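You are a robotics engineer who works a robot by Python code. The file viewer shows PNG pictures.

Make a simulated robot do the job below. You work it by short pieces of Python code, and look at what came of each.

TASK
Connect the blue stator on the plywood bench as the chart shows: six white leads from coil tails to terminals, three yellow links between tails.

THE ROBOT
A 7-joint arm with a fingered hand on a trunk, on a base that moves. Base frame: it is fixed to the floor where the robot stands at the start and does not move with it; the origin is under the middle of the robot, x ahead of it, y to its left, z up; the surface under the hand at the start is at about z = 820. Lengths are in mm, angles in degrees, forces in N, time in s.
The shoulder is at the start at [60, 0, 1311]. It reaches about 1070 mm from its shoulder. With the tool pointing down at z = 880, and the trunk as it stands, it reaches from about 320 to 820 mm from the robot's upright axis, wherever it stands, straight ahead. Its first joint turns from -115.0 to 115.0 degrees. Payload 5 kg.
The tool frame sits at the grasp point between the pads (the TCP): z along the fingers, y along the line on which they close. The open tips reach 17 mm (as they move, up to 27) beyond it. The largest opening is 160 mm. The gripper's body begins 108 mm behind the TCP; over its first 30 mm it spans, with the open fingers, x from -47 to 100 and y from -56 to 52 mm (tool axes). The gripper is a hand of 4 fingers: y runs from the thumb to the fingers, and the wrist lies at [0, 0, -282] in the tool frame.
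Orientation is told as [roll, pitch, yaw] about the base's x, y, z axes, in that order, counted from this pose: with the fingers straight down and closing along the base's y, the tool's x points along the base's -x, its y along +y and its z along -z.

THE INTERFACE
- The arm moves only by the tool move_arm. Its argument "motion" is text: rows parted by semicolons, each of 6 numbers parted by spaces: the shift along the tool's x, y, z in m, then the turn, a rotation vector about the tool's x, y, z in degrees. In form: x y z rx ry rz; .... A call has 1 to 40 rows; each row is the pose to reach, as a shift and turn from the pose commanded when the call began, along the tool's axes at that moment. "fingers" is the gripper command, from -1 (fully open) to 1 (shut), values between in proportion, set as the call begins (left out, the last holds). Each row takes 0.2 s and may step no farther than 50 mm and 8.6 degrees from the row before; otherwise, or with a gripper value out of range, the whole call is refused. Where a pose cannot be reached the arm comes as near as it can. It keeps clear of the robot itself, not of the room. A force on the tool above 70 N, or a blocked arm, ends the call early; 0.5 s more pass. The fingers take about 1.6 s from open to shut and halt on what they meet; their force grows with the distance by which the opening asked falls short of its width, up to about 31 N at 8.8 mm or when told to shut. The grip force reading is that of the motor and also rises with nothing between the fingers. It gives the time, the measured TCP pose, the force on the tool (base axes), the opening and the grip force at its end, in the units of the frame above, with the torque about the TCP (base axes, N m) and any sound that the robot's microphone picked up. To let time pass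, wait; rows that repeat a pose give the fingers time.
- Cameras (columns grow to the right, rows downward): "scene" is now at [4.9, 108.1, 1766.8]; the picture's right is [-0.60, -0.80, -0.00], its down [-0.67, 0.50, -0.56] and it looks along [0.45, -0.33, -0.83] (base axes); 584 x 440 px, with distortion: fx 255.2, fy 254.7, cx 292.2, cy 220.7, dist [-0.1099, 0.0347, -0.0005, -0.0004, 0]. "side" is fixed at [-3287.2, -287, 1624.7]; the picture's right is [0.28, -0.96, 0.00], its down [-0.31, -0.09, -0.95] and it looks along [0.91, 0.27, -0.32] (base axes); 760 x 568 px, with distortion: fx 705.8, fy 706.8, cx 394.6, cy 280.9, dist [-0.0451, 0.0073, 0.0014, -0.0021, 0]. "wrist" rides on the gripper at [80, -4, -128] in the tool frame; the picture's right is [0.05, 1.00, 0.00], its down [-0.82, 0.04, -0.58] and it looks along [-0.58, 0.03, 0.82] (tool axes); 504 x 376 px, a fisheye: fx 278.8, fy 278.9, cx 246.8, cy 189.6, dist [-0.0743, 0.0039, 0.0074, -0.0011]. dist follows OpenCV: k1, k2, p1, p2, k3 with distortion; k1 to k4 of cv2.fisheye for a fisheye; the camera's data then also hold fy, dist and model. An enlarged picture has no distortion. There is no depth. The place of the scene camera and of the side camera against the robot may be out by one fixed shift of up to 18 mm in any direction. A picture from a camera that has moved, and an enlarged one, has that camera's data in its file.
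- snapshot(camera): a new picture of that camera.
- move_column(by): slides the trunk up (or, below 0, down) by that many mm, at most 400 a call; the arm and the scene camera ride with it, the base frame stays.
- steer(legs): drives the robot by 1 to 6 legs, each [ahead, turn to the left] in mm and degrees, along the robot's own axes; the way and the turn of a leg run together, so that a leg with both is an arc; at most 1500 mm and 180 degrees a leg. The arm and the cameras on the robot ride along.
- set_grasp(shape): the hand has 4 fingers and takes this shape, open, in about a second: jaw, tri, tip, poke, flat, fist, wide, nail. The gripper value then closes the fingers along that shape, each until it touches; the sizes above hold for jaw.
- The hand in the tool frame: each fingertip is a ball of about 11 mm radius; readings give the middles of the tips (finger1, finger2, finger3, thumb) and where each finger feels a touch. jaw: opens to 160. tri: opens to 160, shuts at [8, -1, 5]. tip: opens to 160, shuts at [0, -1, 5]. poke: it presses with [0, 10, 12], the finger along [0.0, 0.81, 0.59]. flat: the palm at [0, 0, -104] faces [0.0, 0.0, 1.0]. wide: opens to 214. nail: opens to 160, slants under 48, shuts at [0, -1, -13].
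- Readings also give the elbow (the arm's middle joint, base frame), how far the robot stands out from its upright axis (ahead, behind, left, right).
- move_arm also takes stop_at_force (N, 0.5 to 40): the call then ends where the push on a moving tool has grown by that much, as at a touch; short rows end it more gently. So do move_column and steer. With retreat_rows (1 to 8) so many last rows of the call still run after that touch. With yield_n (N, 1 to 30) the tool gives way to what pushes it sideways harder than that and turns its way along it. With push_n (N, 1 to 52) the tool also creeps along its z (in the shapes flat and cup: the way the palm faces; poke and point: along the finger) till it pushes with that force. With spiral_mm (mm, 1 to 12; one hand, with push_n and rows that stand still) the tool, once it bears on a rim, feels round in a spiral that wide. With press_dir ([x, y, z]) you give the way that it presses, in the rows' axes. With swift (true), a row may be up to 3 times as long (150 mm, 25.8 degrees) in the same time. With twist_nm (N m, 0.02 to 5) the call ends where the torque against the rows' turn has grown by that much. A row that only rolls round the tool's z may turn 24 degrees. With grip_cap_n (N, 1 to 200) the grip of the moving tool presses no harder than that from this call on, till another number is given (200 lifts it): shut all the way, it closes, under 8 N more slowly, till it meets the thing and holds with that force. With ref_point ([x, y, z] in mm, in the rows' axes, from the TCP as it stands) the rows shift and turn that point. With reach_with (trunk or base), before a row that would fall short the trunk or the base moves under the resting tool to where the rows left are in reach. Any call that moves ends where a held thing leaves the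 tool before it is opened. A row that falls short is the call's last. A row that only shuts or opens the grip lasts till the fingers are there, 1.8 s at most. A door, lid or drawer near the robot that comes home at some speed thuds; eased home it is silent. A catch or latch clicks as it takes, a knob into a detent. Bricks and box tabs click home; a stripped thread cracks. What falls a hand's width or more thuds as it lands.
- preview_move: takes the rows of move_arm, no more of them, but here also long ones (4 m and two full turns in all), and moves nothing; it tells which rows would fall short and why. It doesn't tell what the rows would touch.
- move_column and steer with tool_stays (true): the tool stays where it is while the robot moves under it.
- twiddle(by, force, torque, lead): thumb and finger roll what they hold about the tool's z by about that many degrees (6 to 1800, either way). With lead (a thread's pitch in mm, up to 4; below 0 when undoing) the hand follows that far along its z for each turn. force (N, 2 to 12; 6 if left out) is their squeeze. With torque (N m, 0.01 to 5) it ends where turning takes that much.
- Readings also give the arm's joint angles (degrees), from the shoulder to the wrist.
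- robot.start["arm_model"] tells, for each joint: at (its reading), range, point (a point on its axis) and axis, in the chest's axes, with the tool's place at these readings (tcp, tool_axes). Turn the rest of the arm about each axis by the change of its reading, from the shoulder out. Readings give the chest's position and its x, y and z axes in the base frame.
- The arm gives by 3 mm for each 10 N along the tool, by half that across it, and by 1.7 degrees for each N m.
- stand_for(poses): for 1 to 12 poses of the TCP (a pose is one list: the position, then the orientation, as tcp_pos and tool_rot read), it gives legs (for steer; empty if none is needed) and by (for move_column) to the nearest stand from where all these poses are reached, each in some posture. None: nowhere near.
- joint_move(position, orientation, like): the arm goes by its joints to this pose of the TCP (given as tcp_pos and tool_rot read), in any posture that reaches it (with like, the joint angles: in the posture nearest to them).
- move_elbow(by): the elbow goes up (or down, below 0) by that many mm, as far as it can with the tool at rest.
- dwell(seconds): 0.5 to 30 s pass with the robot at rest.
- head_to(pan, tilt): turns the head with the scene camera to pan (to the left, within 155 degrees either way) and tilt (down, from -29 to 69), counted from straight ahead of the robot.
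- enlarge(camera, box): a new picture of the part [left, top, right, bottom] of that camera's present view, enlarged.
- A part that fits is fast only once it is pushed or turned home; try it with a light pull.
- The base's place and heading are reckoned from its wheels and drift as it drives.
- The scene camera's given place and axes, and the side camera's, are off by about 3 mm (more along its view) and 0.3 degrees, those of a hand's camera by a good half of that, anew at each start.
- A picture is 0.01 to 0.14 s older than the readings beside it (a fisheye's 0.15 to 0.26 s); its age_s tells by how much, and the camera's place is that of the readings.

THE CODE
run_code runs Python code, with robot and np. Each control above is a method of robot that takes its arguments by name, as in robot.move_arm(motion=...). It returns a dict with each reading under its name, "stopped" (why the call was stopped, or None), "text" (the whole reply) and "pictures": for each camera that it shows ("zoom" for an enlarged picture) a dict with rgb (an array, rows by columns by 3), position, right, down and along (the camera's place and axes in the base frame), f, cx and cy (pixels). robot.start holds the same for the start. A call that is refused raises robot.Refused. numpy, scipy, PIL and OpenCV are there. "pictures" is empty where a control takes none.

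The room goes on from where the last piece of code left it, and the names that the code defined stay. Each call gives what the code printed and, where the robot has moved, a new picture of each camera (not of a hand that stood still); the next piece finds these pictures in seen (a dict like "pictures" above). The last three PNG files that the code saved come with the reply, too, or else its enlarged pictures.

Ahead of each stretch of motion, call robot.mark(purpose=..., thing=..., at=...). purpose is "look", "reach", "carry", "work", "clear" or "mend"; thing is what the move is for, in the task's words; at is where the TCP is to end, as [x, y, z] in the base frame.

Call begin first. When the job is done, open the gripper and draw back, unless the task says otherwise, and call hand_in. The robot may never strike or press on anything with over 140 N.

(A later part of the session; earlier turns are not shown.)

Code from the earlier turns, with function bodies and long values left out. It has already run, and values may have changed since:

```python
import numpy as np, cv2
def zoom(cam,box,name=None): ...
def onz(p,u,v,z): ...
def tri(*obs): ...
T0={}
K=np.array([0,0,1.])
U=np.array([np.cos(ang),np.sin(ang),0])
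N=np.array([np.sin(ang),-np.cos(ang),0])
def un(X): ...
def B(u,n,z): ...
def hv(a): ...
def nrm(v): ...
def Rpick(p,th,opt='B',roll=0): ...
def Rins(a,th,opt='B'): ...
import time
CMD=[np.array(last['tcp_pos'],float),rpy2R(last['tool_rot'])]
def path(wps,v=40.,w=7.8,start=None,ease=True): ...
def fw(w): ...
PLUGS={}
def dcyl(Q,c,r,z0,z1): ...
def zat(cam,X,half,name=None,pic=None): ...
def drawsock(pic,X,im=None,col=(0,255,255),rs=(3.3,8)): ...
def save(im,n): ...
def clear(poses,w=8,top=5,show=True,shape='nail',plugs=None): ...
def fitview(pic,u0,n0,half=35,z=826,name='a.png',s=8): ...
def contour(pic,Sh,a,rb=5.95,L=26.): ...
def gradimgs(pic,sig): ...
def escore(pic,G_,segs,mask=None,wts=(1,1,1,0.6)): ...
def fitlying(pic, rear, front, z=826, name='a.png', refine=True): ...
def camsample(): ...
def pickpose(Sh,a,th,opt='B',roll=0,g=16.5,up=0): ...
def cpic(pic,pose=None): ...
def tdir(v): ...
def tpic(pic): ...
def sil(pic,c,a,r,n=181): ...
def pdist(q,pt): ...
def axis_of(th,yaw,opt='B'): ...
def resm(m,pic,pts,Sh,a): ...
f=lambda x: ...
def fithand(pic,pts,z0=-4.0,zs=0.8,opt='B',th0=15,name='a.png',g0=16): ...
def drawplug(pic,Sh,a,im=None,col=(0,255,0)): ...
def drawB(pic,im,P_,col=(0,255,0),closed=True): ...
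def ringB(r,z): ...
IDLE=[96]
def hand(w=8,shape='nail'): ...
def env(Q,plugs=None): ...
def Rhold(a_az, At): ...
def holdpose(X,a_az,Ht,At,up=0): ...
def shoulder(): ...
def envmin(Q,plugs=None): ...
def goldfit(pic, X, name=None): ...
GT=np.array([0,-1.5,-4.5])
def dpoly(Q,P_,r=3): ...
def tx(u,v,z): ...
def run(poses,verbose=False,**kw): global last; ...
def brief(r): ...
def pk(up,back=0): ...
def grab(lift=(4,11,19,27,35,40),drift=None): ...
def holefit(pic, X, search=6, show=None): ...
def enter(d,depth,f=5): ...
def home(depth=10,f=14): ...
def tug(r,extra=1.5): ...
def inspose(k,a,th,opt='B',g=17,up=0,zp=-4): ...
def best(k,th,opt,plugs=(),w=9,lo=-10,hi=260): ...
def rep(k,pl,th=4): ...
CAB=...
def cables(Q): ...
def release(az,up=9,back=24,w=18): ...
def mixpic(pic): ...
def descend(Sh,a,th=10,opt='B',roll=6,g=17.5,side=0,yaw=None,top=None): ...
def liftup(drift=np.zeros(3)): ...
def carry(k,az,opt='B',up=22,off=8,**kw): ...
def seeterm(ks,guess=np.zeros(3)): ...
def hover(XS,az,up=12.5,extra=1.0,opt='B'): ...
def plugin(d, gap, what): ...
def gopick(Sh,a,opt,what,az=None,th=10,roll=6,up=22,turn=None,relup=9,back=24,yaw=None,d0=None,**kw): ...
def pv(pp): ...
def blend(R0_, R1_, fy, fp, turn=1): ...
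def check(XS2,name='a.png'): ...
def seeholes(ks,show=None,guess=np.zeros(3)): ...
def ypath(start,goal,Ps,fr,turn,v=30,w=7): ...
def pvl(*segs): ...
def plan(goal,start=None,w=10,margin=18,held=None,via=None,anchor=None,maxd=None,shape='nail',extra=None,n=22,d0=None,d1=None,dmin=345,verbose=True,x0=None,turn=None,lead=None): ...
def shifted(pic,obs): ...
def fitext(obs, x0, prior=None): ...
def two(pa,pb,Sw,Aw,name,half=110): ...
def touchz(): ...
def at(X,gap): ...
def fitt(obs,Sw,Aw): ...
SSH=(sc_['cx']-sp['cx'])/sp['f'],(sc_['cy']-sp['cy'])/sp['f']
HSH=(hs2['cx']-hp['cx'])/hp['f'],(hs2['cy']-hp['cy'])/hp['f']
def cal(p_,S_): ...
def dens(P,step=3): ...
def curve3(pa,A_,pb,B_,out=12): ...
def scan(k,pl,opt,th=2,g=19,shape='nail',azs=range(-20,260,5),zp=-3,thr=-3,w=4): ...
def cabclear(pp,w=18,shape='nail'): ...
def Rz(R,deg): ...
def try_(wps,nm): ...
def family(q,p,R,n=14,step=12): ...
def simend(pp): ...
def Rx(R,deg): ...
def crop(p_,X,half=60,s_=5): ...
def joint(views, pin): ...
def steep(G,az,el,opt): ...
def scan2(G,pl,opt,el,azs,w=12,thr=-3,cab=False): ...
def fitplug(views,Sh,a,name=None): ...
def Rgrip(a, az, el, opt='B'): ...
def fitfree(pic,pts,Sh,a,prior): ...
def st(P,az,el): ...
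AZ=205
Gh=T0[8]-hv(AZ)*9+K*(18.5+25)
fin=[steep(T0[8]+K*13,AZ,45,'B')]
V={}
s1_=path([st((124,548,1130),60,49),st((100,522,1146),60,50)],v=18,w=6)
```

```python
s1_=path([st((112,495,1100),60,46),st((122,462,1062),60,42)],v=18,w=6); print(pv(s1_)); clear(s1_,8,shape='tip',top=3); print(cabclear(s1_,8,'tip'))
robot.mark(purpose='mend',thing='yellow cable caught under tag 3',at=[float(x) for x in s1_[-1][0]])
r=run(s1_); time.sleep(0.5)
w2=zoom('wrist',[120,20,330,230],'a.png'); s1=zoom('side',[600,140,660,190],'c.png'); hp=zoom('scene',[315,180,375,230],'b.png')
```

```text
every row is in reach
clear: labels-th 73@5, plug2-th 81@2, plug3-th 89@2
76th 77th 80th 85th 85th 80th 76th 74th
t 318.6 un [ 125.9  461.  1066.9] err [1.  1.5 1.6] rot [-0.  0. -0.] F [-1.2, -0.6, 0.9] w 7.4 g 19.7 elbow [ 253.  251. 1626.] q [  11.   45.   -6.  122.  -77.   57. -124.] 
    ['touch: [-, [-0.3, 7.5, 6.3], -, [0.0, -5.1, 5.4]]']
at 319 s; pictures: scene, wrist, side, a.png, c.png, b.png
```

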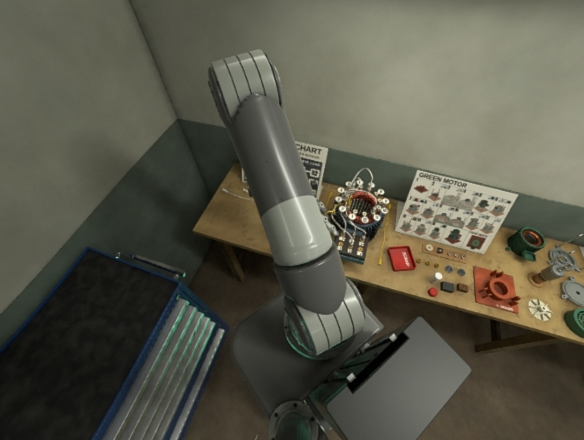

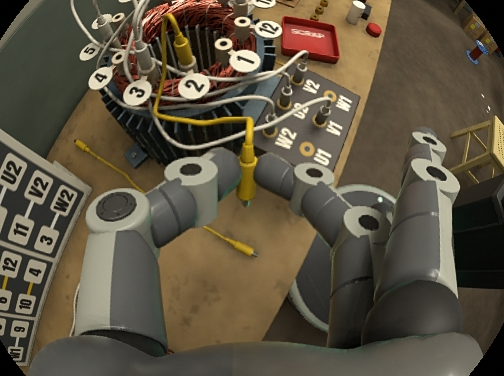

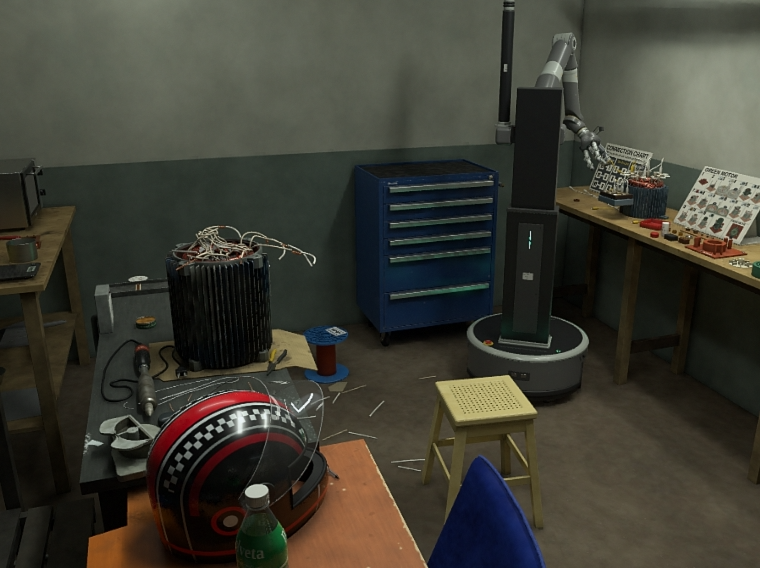

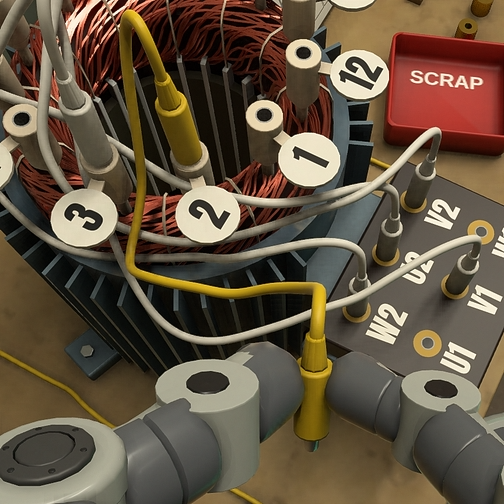

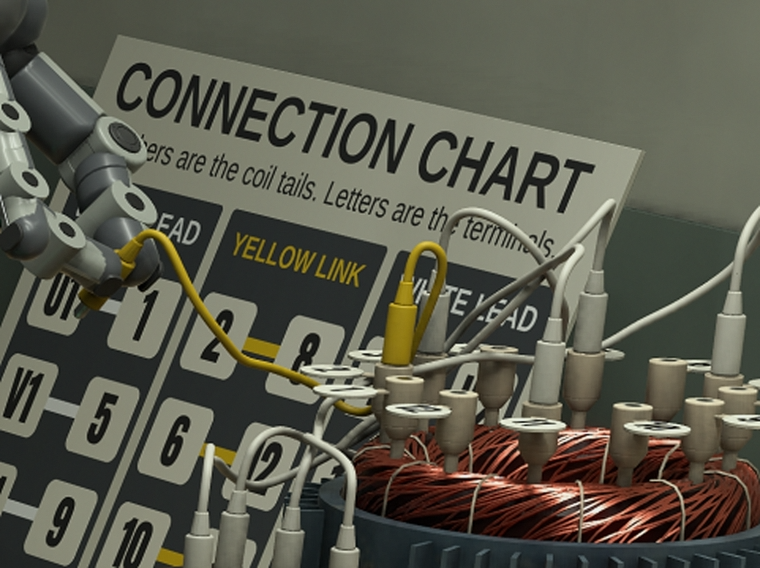

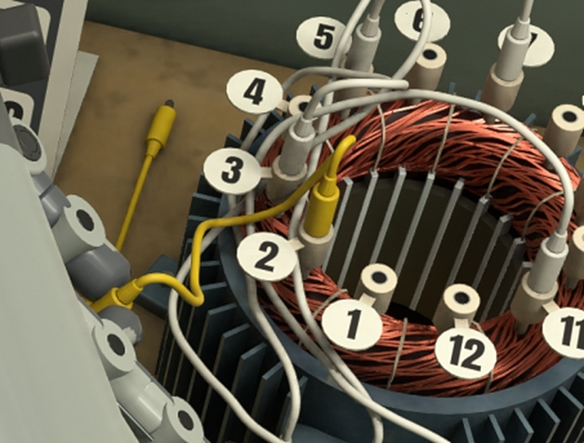

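```python
zp=zoom('wrist',[205,130,289,214]); save(np.clip((zp['rgb']/255.)**0.8*255,0,255).astype(np.uint8),'a.png')
IDLE[0]=104
for el in (-5,5): print('8',el,scan2(T0[8]+K*18.5,list(PLUGS),'B',el,range(170,260,10),w=8,thr=-5))
```

```text
8 -5 170:-2(labels-th) | 180:-3(labels-th) | 190:-2(labels-th) | 200:-0(labels-th) | 210:2(labels-th) | 220:-1(poster-wrist)
8 5 170:-1(plug11-th) | 180:6(plug11-th) | 190:8(tails-th) | 200:7(tails-th) | 210:7(tails-th) | 220:7(tails-th)
at 319 s; pictures: a.png
```

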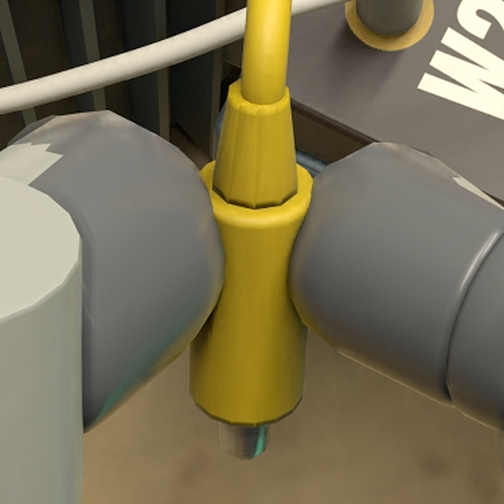

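```python
pts=dict(front=[(191,388),(205,413),(225,422),(246,425),(275,420),(301,399)],rear=[(202,172),(313,177),(230,222),(256,227),(285,222)],cone=[(228,95),(291,100),(258,105)],tip=[(220,440),(243,459),(268,442)])
Ht,At=fithand(zp,pts,z0=touchz(),zs=0.8,opt='B',th0=0,g0=19,name='a.png')
AZ=205; ph=holdpose(T0[8]+hv(AZ)*7,AZ,Ht,At,up=24); fin=[holdpose(T0[8],AZ,Ht,At,up=-5)]; clear([holdpose(T0[8],AZ,Ht,At)],8,shape='tip')
V={}
for elm in (35,43,50):
    for azm in (105,120):
        wps=[st((128,515,1115),60,44),st((100,538,1178),66,47),st((22,605,1185),azm,elm),st((-40,645,1150),175,elm*0.7),(ph[0]+K*32+hv(AZ)*8,Rins(200,12,'B')),ph]
        pq=path(wps,v=26,w=6.8); t=pvl(pq,fin); print(elm,azm,len(pq),t[:110]); V[elm,azm]=pq
```

```text
g 20.6 y -0.1 z 7.5 tilt 7.4 yaw 0.9 rms 1.3 pin [-27.4   0.3  11. ]
clear: tails-th 10@0, labels-f2 12@0, plug7-f2 20@0, plug11-th 36@0, coil-th 41@0
35 105 29 every row is in reach
35 120 29 every row is in reach
43 105 30 every row is in reach
43 120 30 every row is in reach
50 105 30 every row is in reach
50 120 30 every row is in reach
at 319 s; pictures: scene, wrist, side, a.png
```

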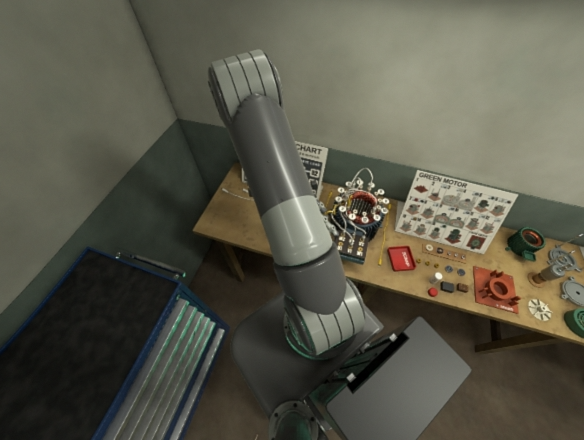

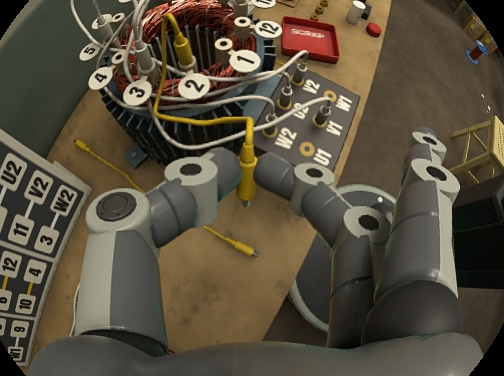

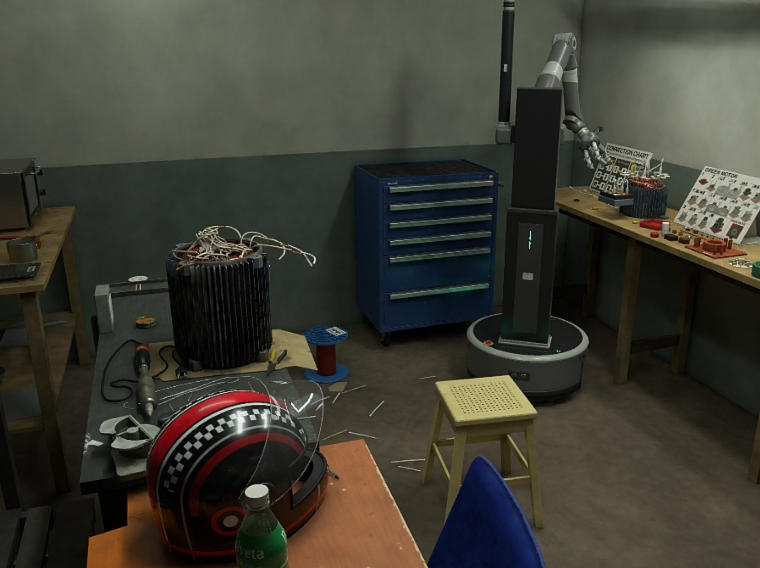

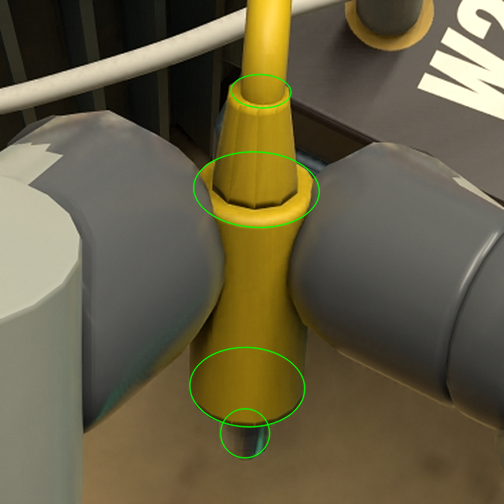

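```python
robot.mark(purpose='carry',thing='yellow link from tail 2 to tail 8',at=[float(x) for x in holdpose(T0[8],AZ,Ht,At)[0]])
pq=path([st((128,510,1108),60,43),st((105,535,1160),64,44)],v=22,w=6.8); r=run(pq); time.sleep(0.3)
w2=zoom('wrist',[140,30,330,220],'a.png'); s1=zoom('side',[600,125,670,185],'c.png')
```

```text
t 320.7 un [ 108.4  533.8 1163.6] err [0.7 1.4 0.1] rot [-0.1  0.1 -0.3] F [-0.3, -0.1, -0.7] w 7.4 g 20.1 elbow [ 196.  226. 1684.] q [  17.   33.   -9.  119.  -75.   58. -145.] 
    ['touch: [-, [0.5, 7.5, 7.1], -, [-0.2, -4.7, 6.0]]']
at 321 s; pictures: scene, wrist, side, a.png, c.png
```

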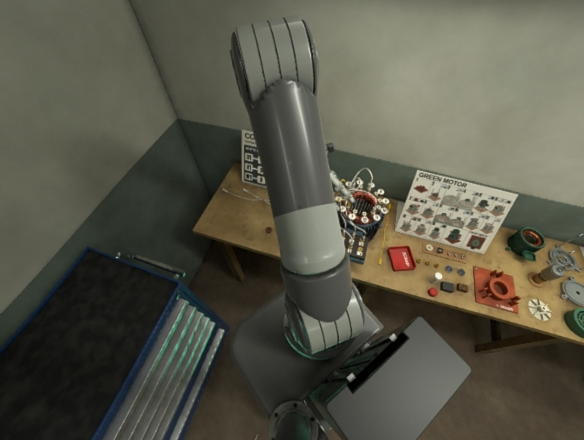

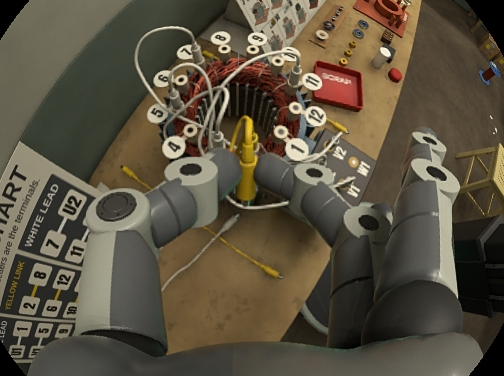

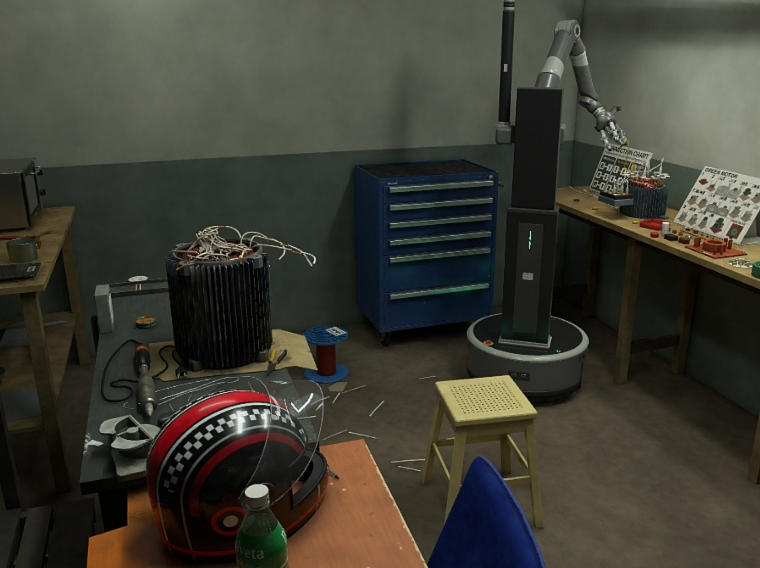

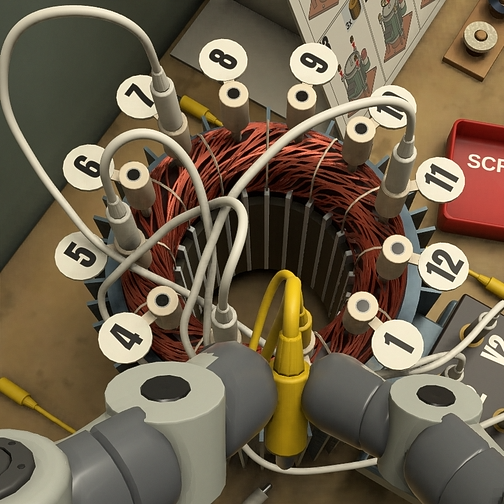

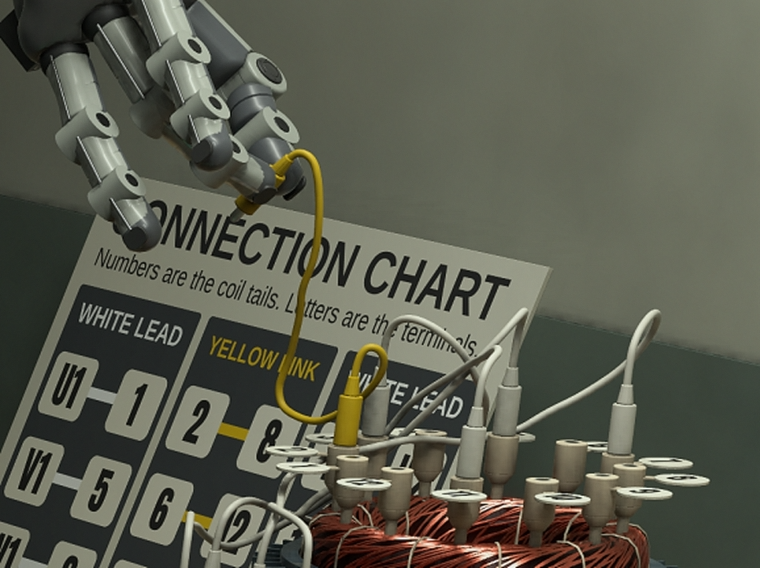

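```python
wps=[st((78,570,1198),75,44),st((20,612,1195),113,42),st((-40,645,1152),175,30),(ph[0]+K*34+hv(AZ)*8,Rins(200,13,'B')),ph]
pq=path(wps,v=26,w=6.8); t=pvl(pq,fin); c=clear(pq,8,shape='tip'); print(len(pq),t); print(cabclear(pq,8,'tip'))
if 'every' in t and c>10:
    r=run(pq); time.sleep(0.5)
    zp=zoom('wrist',[205,130,289,214]); save(np.clip((zp['rgb']/255.)**0.8*255,0,255).astype(np.uint8),'a.png'); s1=zoom('side',[615,135,685,190],'c.png'); hp=zoom('scene',[325,160,405,225],'b.png')
```

```text
clear: plug7-f2 30@24, tails-th 34@24, labels-f2 36@24, plug11-th 45@24, poster-idle 47@24
25 every row is in reach
86th 93th 96f2 91f2 88f2 87f2 88id 85id 86id 84th 81th 77th 72th 68th 64th 60th 57th 55th 53th 50th 48th 47th 42f2 33f2 29f2
t 327.8 un [ -68.3  662.7 1070.9] err [0.9 2.4 0.5] rot [-0.  -0.2  0.1] F [0.4, -0.2, -0.9] w 7.1 g 20.2 elbow [-103.  390. 1325.] q [  75.   93.  -36.   45.   -8. -158. -160.] 
    ['touch: [-, [0.1, 7.1, 6.8], -, [0.3, -5.6, 6.7]]']
at 328 s; pictures: scene, wrist, side, a.png, c.png, b.png
```

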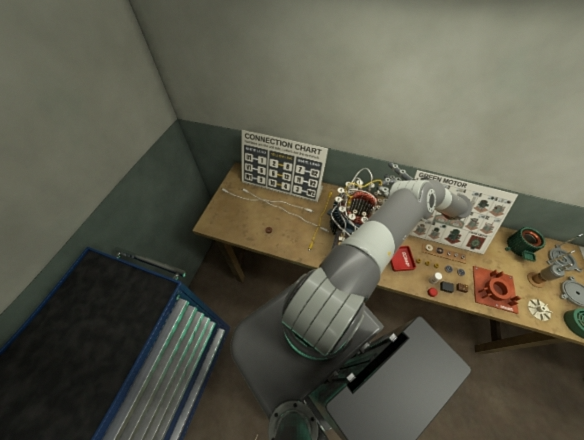

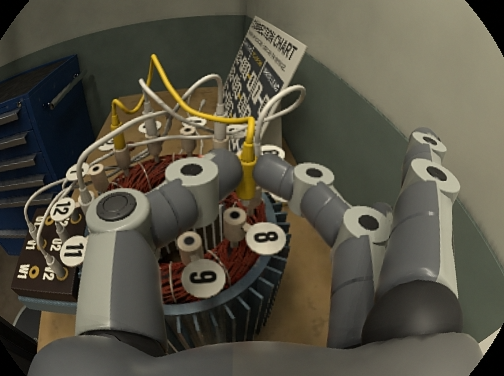

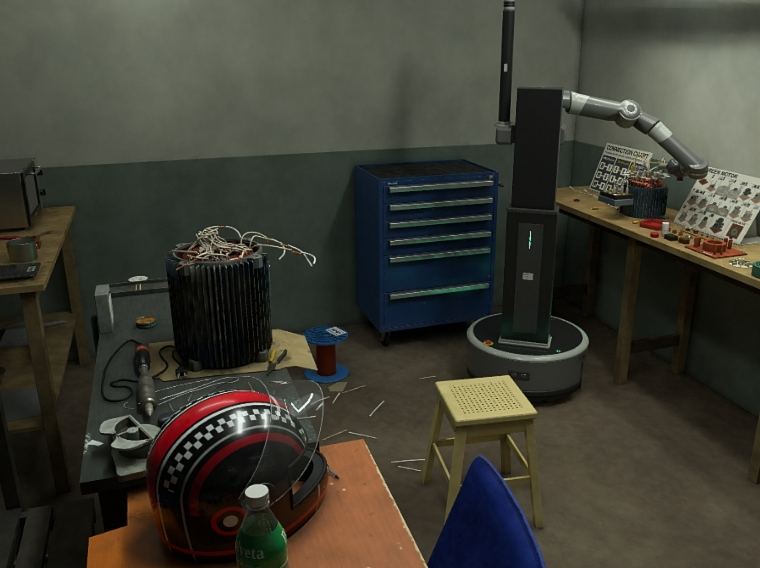

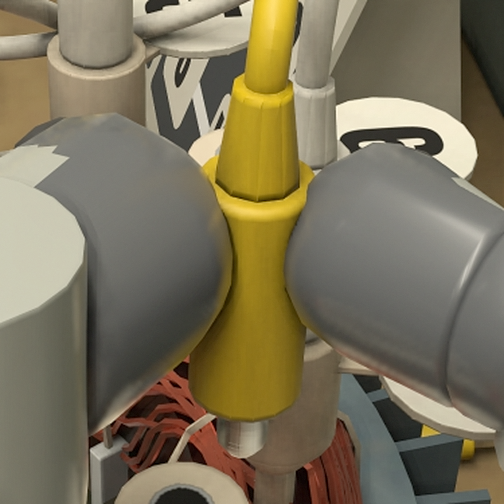

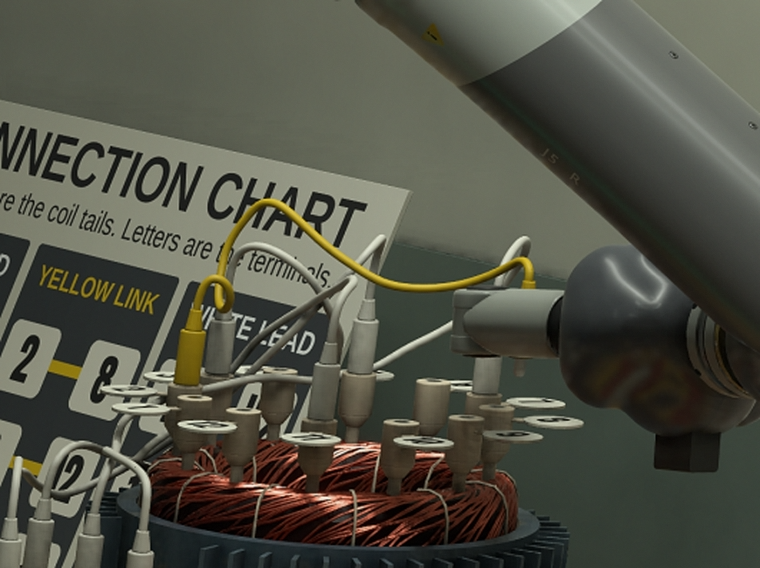

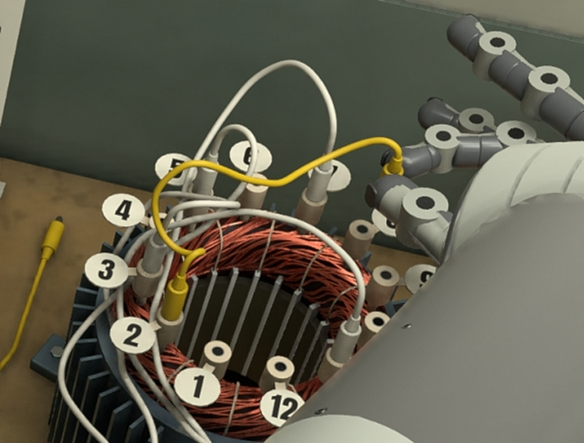

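```python
pts=dict(front=[(189,383),(203,408),(222,418),(245,421),(274,416),(300,393)],rear=[(206,168),(314,173),(234,218),(259,222),(287,217)],cone=[(232,88),(293,93),(262,97)],tip=[(218,436),(240,458),(264,440)])
Ht,At=fithand(zp,pts,z0=touchz(),zs=0.8,opt='B',th0=8,g0=20,name='a.png')
XS=seeholes([8,9],show='b.png'); print(un(XS-T0[8]))
A2=At; R=Rhold(AZ-2,A2); print(pv([(XS+K*5-R@(Ht+7*At),R),(XS-K*13-R@(Ht+7*At),R)]))
r=hover(XS,AZ-2,up=13,extra=0.3)
d,gap=check(XS); s1=zat('side',T0[8],15)
Sw=CMD[0]+CMD[1]@Ht; Aw=CMD[1]@At; off=T0[8]-XS
c=crop(cal(s1,SSH),T0[8]+K*8,60,5); im=drawsock(c,T0[8],drawplug(c,Sw+off,Aw)); im=drawsock(c,T0[9],im); save(np.hstack([c['rgb'],im]),'c.png')
```

```text
g 20.7 y 0.0 z 8.5 tilt 6.4 yaw 0.1 rms 1.4 pin [-27.5   0.1  11.6]
8 [ -56.7  655.5 1024.8] shift [-1.7 -7.3  0. ] r 3.17 score 34.6 
9 [ -67.7  630.7 1024.8] shift [6.2 0.  0. ] r 2.60 score 17.5 BAD
dz [-0.4, 0.1] -> -0.2 pic minus CMD [-0.4  2.2  0.4]
[-1.5 -7.3 -0.2]
every row is in reach
t 328.8 un [ -62.9  656.1 1058.7] err [ 1.8  2.3 -0.6] rot [-0.2  0.   0.4] F [-0.4, -0.9, -0.2] w 7.1 g 20.2 elbow [ -97.  392. 1327.] q [  73.   93.  -37.   50.   -6. -158. -163.] 
    ['touch: [-, [-0.4, 6.9, 7.2], -, [0.5, -5.1, 7.4]]']
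socket [ -56.5  655.5 1024.6] offset [ 0.  0. -6.]
at 329 s; pictures: scene, wrist, side, b.png, a.png, c.png
```

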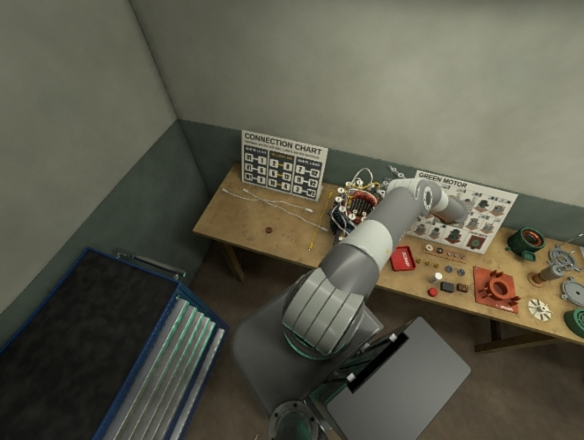

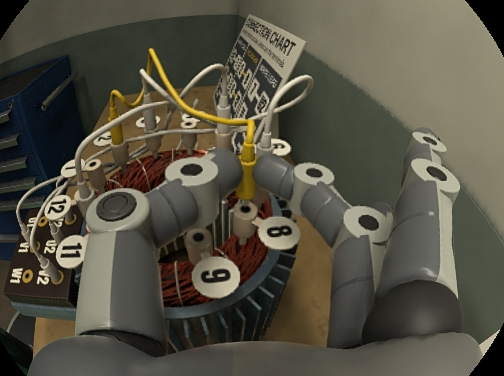

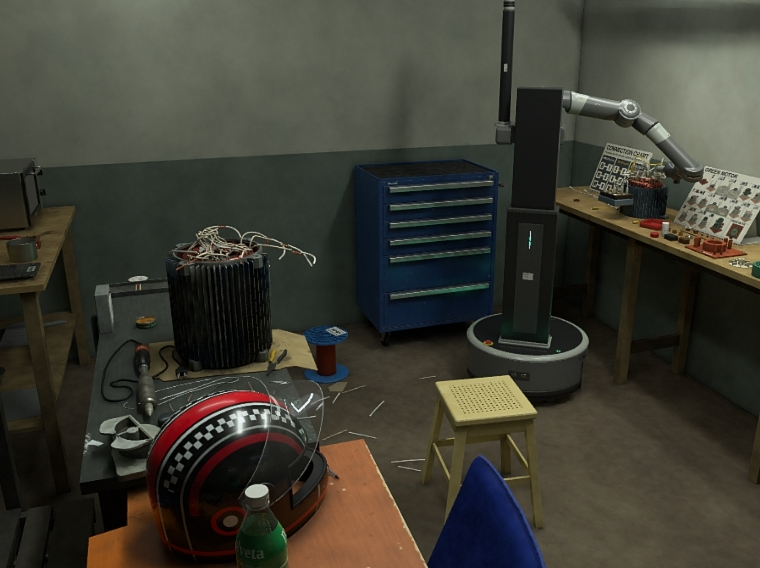

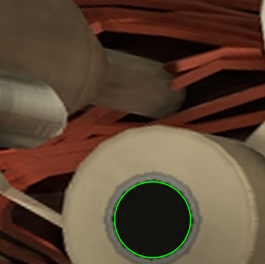

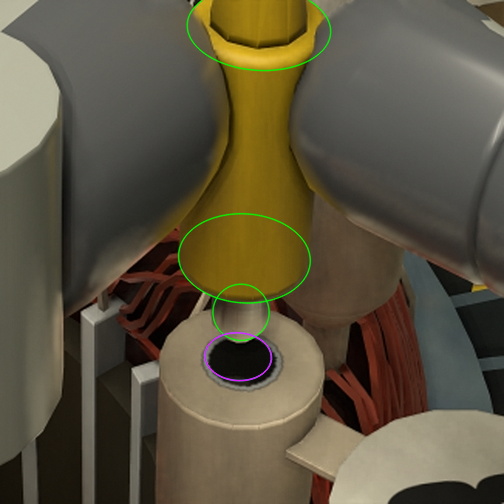

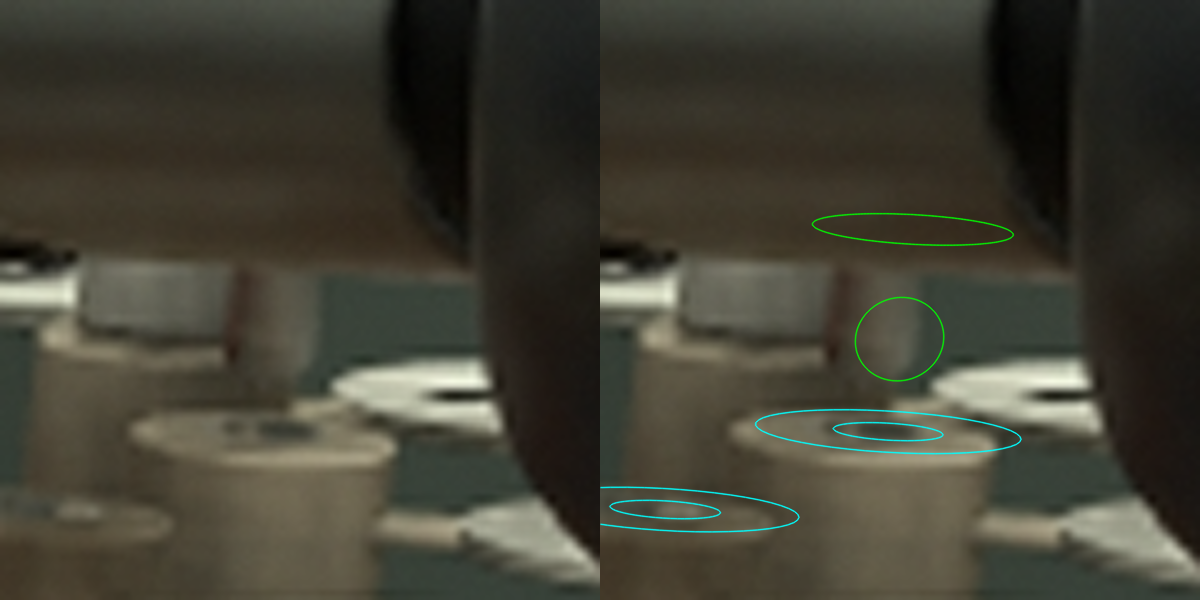

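```python
zq=zoom('wrist',[210,156,284,230]); pin=Sw+7*Aw
e=joint([(cpic(zq),pin,(-5,-2)),(c,pin+off,(-5,1))],pin)
r,ok=plugin(d-e*[1,1,0],gap+e[2],'yellow link into tail 8'); print(ok)
zp=zoom('wrist',[190,120,310,240],'a.png'); hp=zoom('scene',[325,160,405,225],'b.png')
```

```text
pin is off by [ 0.2 -0.4 -0. ] res [ 0.1  0.1 -0.1 -0.1]
t 331.3 un [ -63.1  656.4 1051.9] err [ 1.7  2.3 -0. ] rot [-0.1 -0.1  0.4] F [-0.7, -0.1, 2.3] w 7.1 g 20.0 elbow [ -96.  392. 1321.] q [  74.   94.  -37.   48.   -6. -157. -164.] STOP stopped in row 10: the force on the tool changed by as much as was ask
    ['touch: [-, [-0.5, 6.4, 6.9], -, [0.2, -4.4, 6.9]]']
went [-0.2  0.4 -7.4]
pin in by about 4.1
t 333.3 un [ -64.3  655.3 1045.3] err [0.5 1.2 3.2] rot [-0.1 -0.2  0.1] F [-0.2, -0.8, 10.2] w 7.6 g 20.3 elbow [-102.  387. 1314.] q [  74.   95.  -37.   47.   -6. -156. -164.] 
    ['touch: [-, [-0.2, 7.1, 7.3], -, [-0.1, -5.3, 7.0]]', 'heard: snap']
went [ 0.   0.  -9.8]
t 334.5 un [ -63.6  656.  1046. ] err [ 1.2  1.9 -1.2] rot [-0.   0.1  0.3] F [0.3, -1.0, -3.7] w 7.8 g 20.0 elbow [ -98.  387. 1312.] q [  74.   95.  -37.   48.   -6. -157. -164.] 
    ['mean force: [-0.26, -1.47, -4.3]', 'touch: [-, [0.3, 7.3, 7.1], -, [0.5, -5.0, 6.6]]']
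True
at 335 s; pictures: scene, wrist, side, a.png, b.png
```

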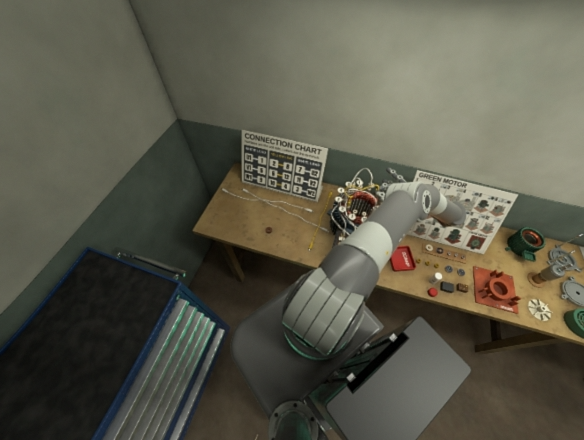

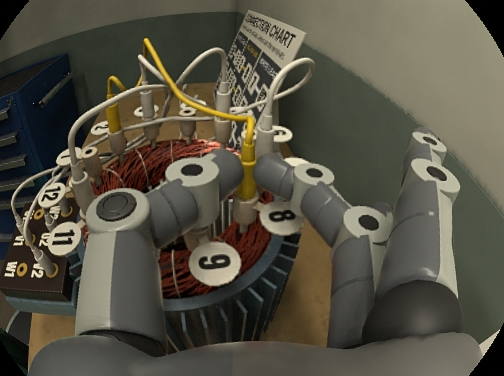

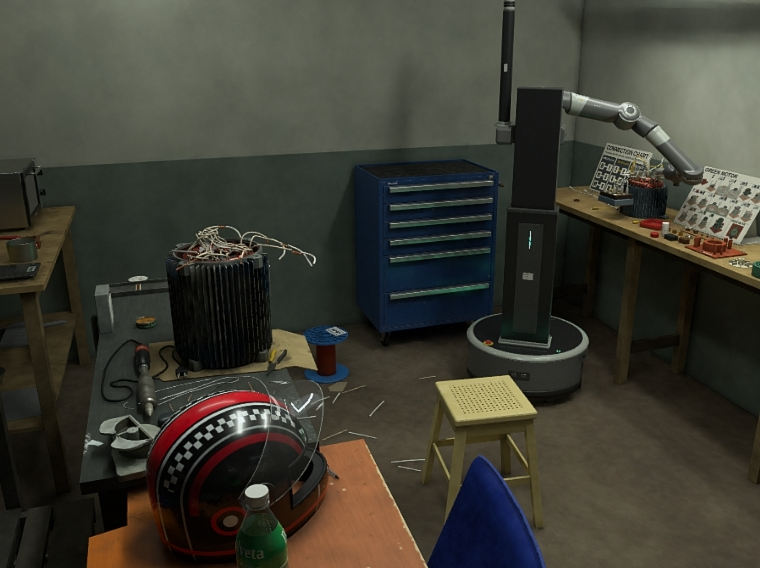

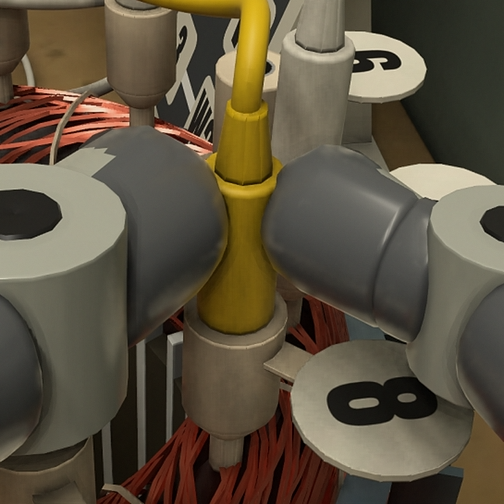

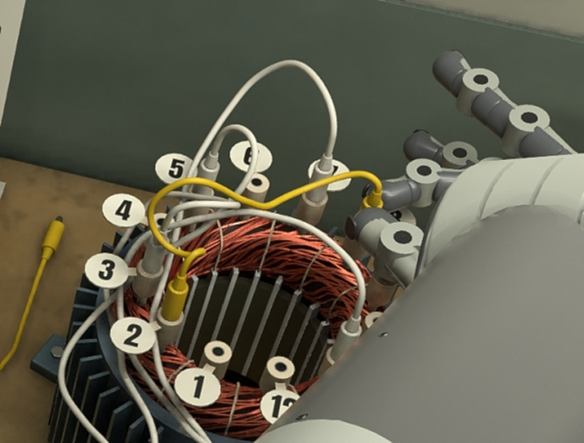

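```python
PLUGS[8]=1
CAB['Y28']=[(46,560,1060),(42,568,1083),(40,580,1070),(62,575,1075),(62,590,1115),(40,605,1115),(0,620,1085),(-35,650,1080),(-55,663,1080),(-55,663,1060)]
IDLE[0]=125
rel=release(AZ-2,up=12,back=24)
pg=(B(-190,478,965),Rpick(hv(125),6,'B',0))
wp=plan(pg,start=rel[-1],w=22,shape='tip',extra=cables,d0=hv(AZ-10)+K*0.5,margin=24); pp=path(wp,start=rel[-1],v=34,w=7.5); c=clear(pp,22,shape='tip',top=4); t=pvl(rel,pp); print(len(pp),t); clear([pg],150,shape='tip')
if c>10 and 'every row' in t:
    robot.mark(purpose='clear',thing='the yellow plug in tail 8',at=[float(x) for x in rel[-1][0]]); run(rel,fingers=fw(22))
    robot.mark(purpose='reach',thing='near plug of the right yellow link',at=[float(x) for x in B(-153,463,826)]); r=run(pp); time.sleep(0.4)
    w1=zoom('wrist',[90,20,400,330],'a.png'); s1=zoom('side',[630,200,680,238],'c.png')
```

```text
cost 24.2 mid [[-103.0, 613.0, 1070.0], [-133.0, 564.0, 1055.0], [-167.0, 521.0, 1013.0]]
clear: plug8-f2 20@0, tails-th 24@0, poster-idle 25@2, labels-f2 25@6
17 every row is in reach
clear: plugV2-th 23@0, board-th 27@0, labels-th 27@0, stator-th 33@0, coil-th 48@0
t 336.2 un [ -88.4  651.8 1059.7] err [-0.1  2.8  0.5] rot [-0.   0.1  0.1] F [0.6, 0.2, -0.1] w 22.6 g 0.0 elbow [-117.  381. 1318.] q [  77.   94.  -36.   45.   -8. -158. -161.] 
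t 340.1 un [-188.6  480.4  966.3] err [1.4 2.4 1.3] rot [ 0.3 -0.2  0.2] F [0.2, -0.6, -1.0] w 22.7 g 0.1 elbow [ 184.  375. 1247.] q [  27.  110.  -87.  103.  -38. -115. -128.]
at 340 s; pictures: scene, wrist, side, a.png, c.png
```

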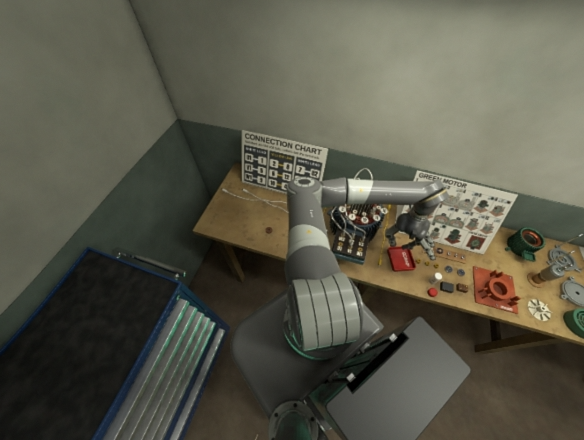

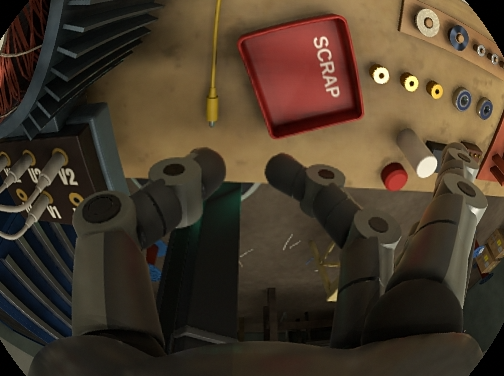

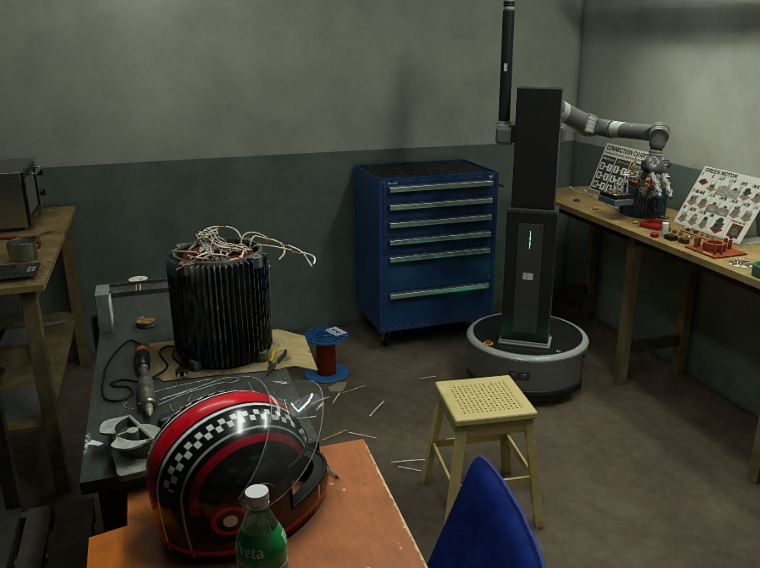

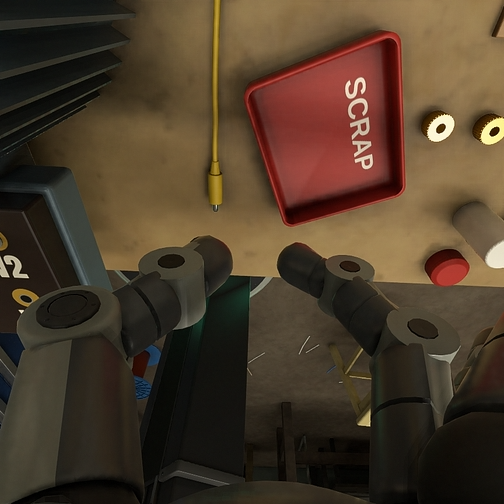

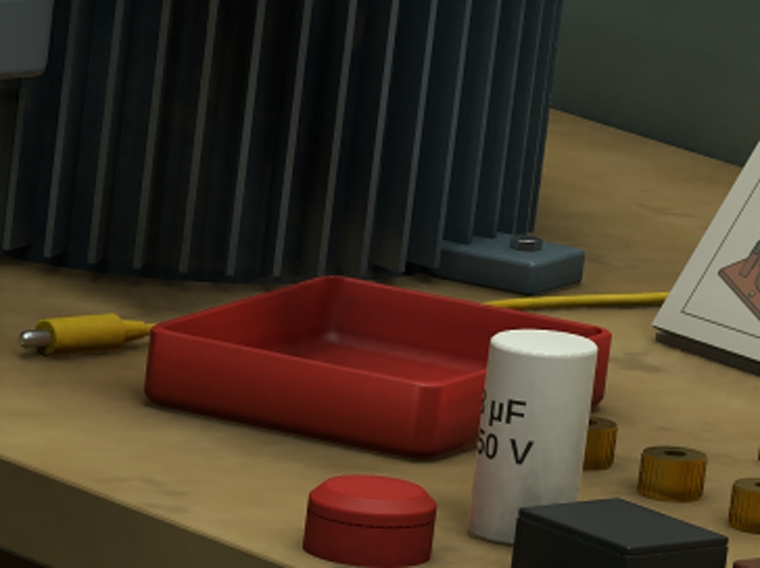

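```python
zp=zat('wrist',B(-153,458,826),30,'a.png'); w_=mixpic(w1); h1=cal(zoom('scene',[355,225,435,285],'b.png'),HSH)
s_=cal(s1,SSH)
TR=[]
for qa,qb in (((247,88),(328,276)),((397,29),(608,326)),((407,192),(437,386)),((284,227),(150,327))):
    X,e_=tri((w_,*qa),(s_,*qb)); print(un(X),e_); TR.append(un(onz(w_,*qa,841)))
print(np.array(TR))
print('board',[un(onz(w_,*q,z_)) for q,z_ in (((70,170),918),((108,275),918),((35,193),939))])
print('others',[un(onz(w_,*q,z_)) for q,z_ in (((447,268),835),((495,250),880),((437,126),832))])
print([un(onz(w_,*q,826)) for q in ((215,203),(215,174))],[un(onz(w_,*q,822)) for q in ((215,120),(216,60),(217,5))])
```

```text
[-179.4  531.4  843.8] [0.92, 0.92]
[-266.9  566.5  845.4] [0.14, 0.14]
[-310.4  467.5  844.6] [0.61, 0.61]
[-216.6  432.1  844.9] [2.41, 2.41]
[[-179.9  531.7  841. ]
 [-268.5  566.5  841. ]
 [-311.8  465.4  841. ]
 [-215.6  427.7  841. ]]
board [array([-88.5, 502.2, 918. ]), array([-89.9, 429.6, 918. ]), array([-79.7, 498.6, 939. ])]
others [array([-383.7,  385.9,  835. ]), array([-377.2,  439.1,  880. ]), array([-319.9,  513.1,  832. ])]
[array([-153.8,  439.9,  826. ]), array([-154.8,  466.2,  826. ])] [array([-155.8,  506.4,  822. ]), array([-157.9,  543.9,  822. ]), array([-159.5,  572. ,  822. ])]
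at 340 s; pictures: a.png, b.png
```

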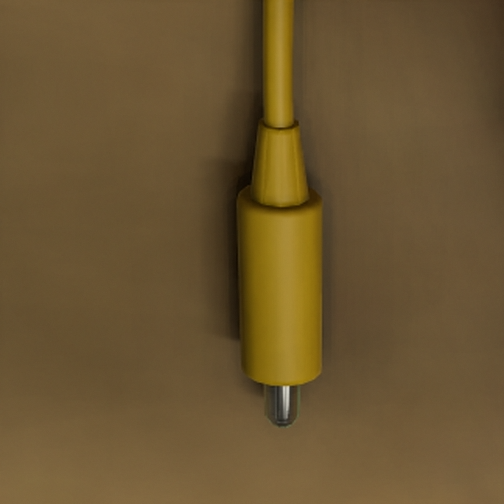

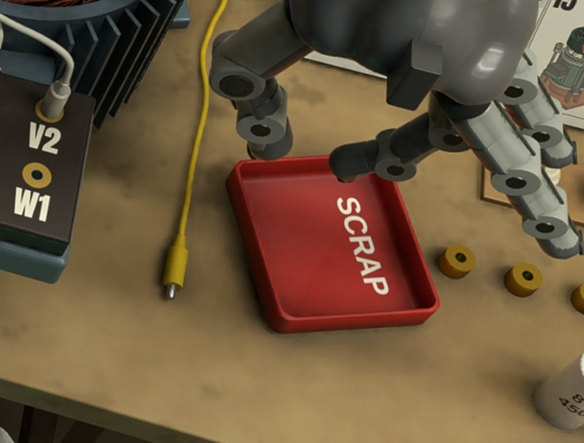

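```python
Sh,a=fitlying(mixpic(zp),(280,200),(281,375))
TRC=np.array([(-180,532),(-268,566),(-311,466),(-216,429)],float)
def dtray(Q):
    d=np.full(len(Q),1e9); c=TRC.mean(0); P=TRC+(c-TRC)/np.linalg.norm(c-TRC,axis=1)[:,None]*2.2
    for a_,b_ in zip(P,np.roll(P,-1,0)):
        t=np.clip((Q[:,:2]-a_)@(b_-a_)/((b_-a_)@(b_-a_)),0,1); h=np.linalg.norm(Q[:,:2]-a_-t[:,None]*(b_-a_),axis=1)
        d=np.minimum(d,np.hypot(h,np.maximum(Q[:,2]-842.5,0))-1.5)
    return d
env0=env
def env(Q,plugs=None):
    E=env0(Q,plugs); E['tray']=dtray(Q); E['parts']=np.minimum(dcyl(Q,np.array([-377,439.]),18,820,882),dcyl(Q,np.array([-320,513.]),11,820,834)); return E
def cl2(P,R,w,shape='nail',skip=('table',)):
    C_,r_,nm=hand(w,shape); W=C_@R.T+P; Q=np.stack([W@U,W@N,W[:,2]],1)
    return sorted((round(float((d_-r_).min()),1),k_,str(nm[np.argmin(d_-r_)])) for k_,d_ in env(Q).items() if k_ not in skip)[:3]
IDLE[0]=125; out=[]; a0=np.degrees(np.arctan2(a[1],a[0]))
for th in (-5,3,10,18):
  for roll in (2,5,8):
    for dy in (-25,-15,0,15,25):
      for side in (-3,0):
        R=Rpick(hv(a0+dy),th,'B',roll); y=nrm(R[:,1]*[1,1,0]); P=Sh-a*17.5+y*side-R@GT; c=cl2(P,R,17); out.append((c[0][0],th,roll,dy,side,c))
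out.sort(key=lambda x:-x[0])
for o in out[:10]: print(o[1:])
for o in [o for o in out if o[3]==0][:5]: print(o[1:])
```

```text
shoulder [-154.1  441.4  826. ] dir 123.6
(3, 8, -25, -3, [(7.6, 'board', 'th'), (7.6, 'tray', 'idle'), (14.9, 'stator', 'th')])
(-5, 5, -25, 0, [(6.6, 'tray', 'f2'), (8.1, 'board', 'th'), (22.7, 'stator', 'th')])
(3, 8, -25, 0, [(6.6, 'tray', 'f2'), (10.2, 'board', 'th'), (17.6, 'stator', 'th')])
(-5, 8, -25, 0, [(6.2, 'board', 'th'), (8.0, 'tray', 'f2'), (20.9, 'stator', 'th')])
(-5, 5, -25, -3, [(5.5, 'board', 'th'), (7.7, 'tray', 'idle'), (20.1, 'stator', 'th')])
(-5, 2, -25, 0, [(4.8, 'tray', 'f2'), (8.5, 'board', 'th'), (24.7, 'stator', 'th')])
(10, 8, -25, 0, [(4.7, 'tray', 'idle'), (14.1, 'board', 'th'), (15.0, 'stator', 'th')])
(3, 5, -25, 0, [(4.6, 'tray', 'idle'), (11.2, 'board', 'th'), (19.4, 'stator', 'th')])
(-5, 2, -25, -3, [(4.0, 'tray', 'idle'), (6.2, 'board', 'th'), (22.1, 'stator', 'th')])
(-5, 8, -25, -3, [(3.7, 'board', 'th'), (10.1, 'tray', 'f2'), (18.3, 'stator', 'th')])
(3, 8, 0, -3, [(-0.2, 'board', 'th'), (-0.1, 'tray', 'f2'), (9.3, 'stator', 'cam')])
(-5, 8, 0, -3, [(-0.3, 'board', 'th'), (0.6, 'tray', 'f2'), (17.8, 'stator', 'cam')])
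(10, 8, 0, -3, [(-0.7, 'tray', 'f2'), (0.5, 'board', 'th'), (7.2, 'stator', 'cam')])
(-5, 5, 0, -3, [(-0.8, 'tray', 'f2'), (1.4, 'board', 'th'), (24.9, 'stator', 'cam')])
(3, 5, 0, -3, [(-1.5, 'tray', 'f2'), (1.6, 'board', 'th'), (16.2, 'stator', 'cam')])
at 340 s; pictures: a.png
```

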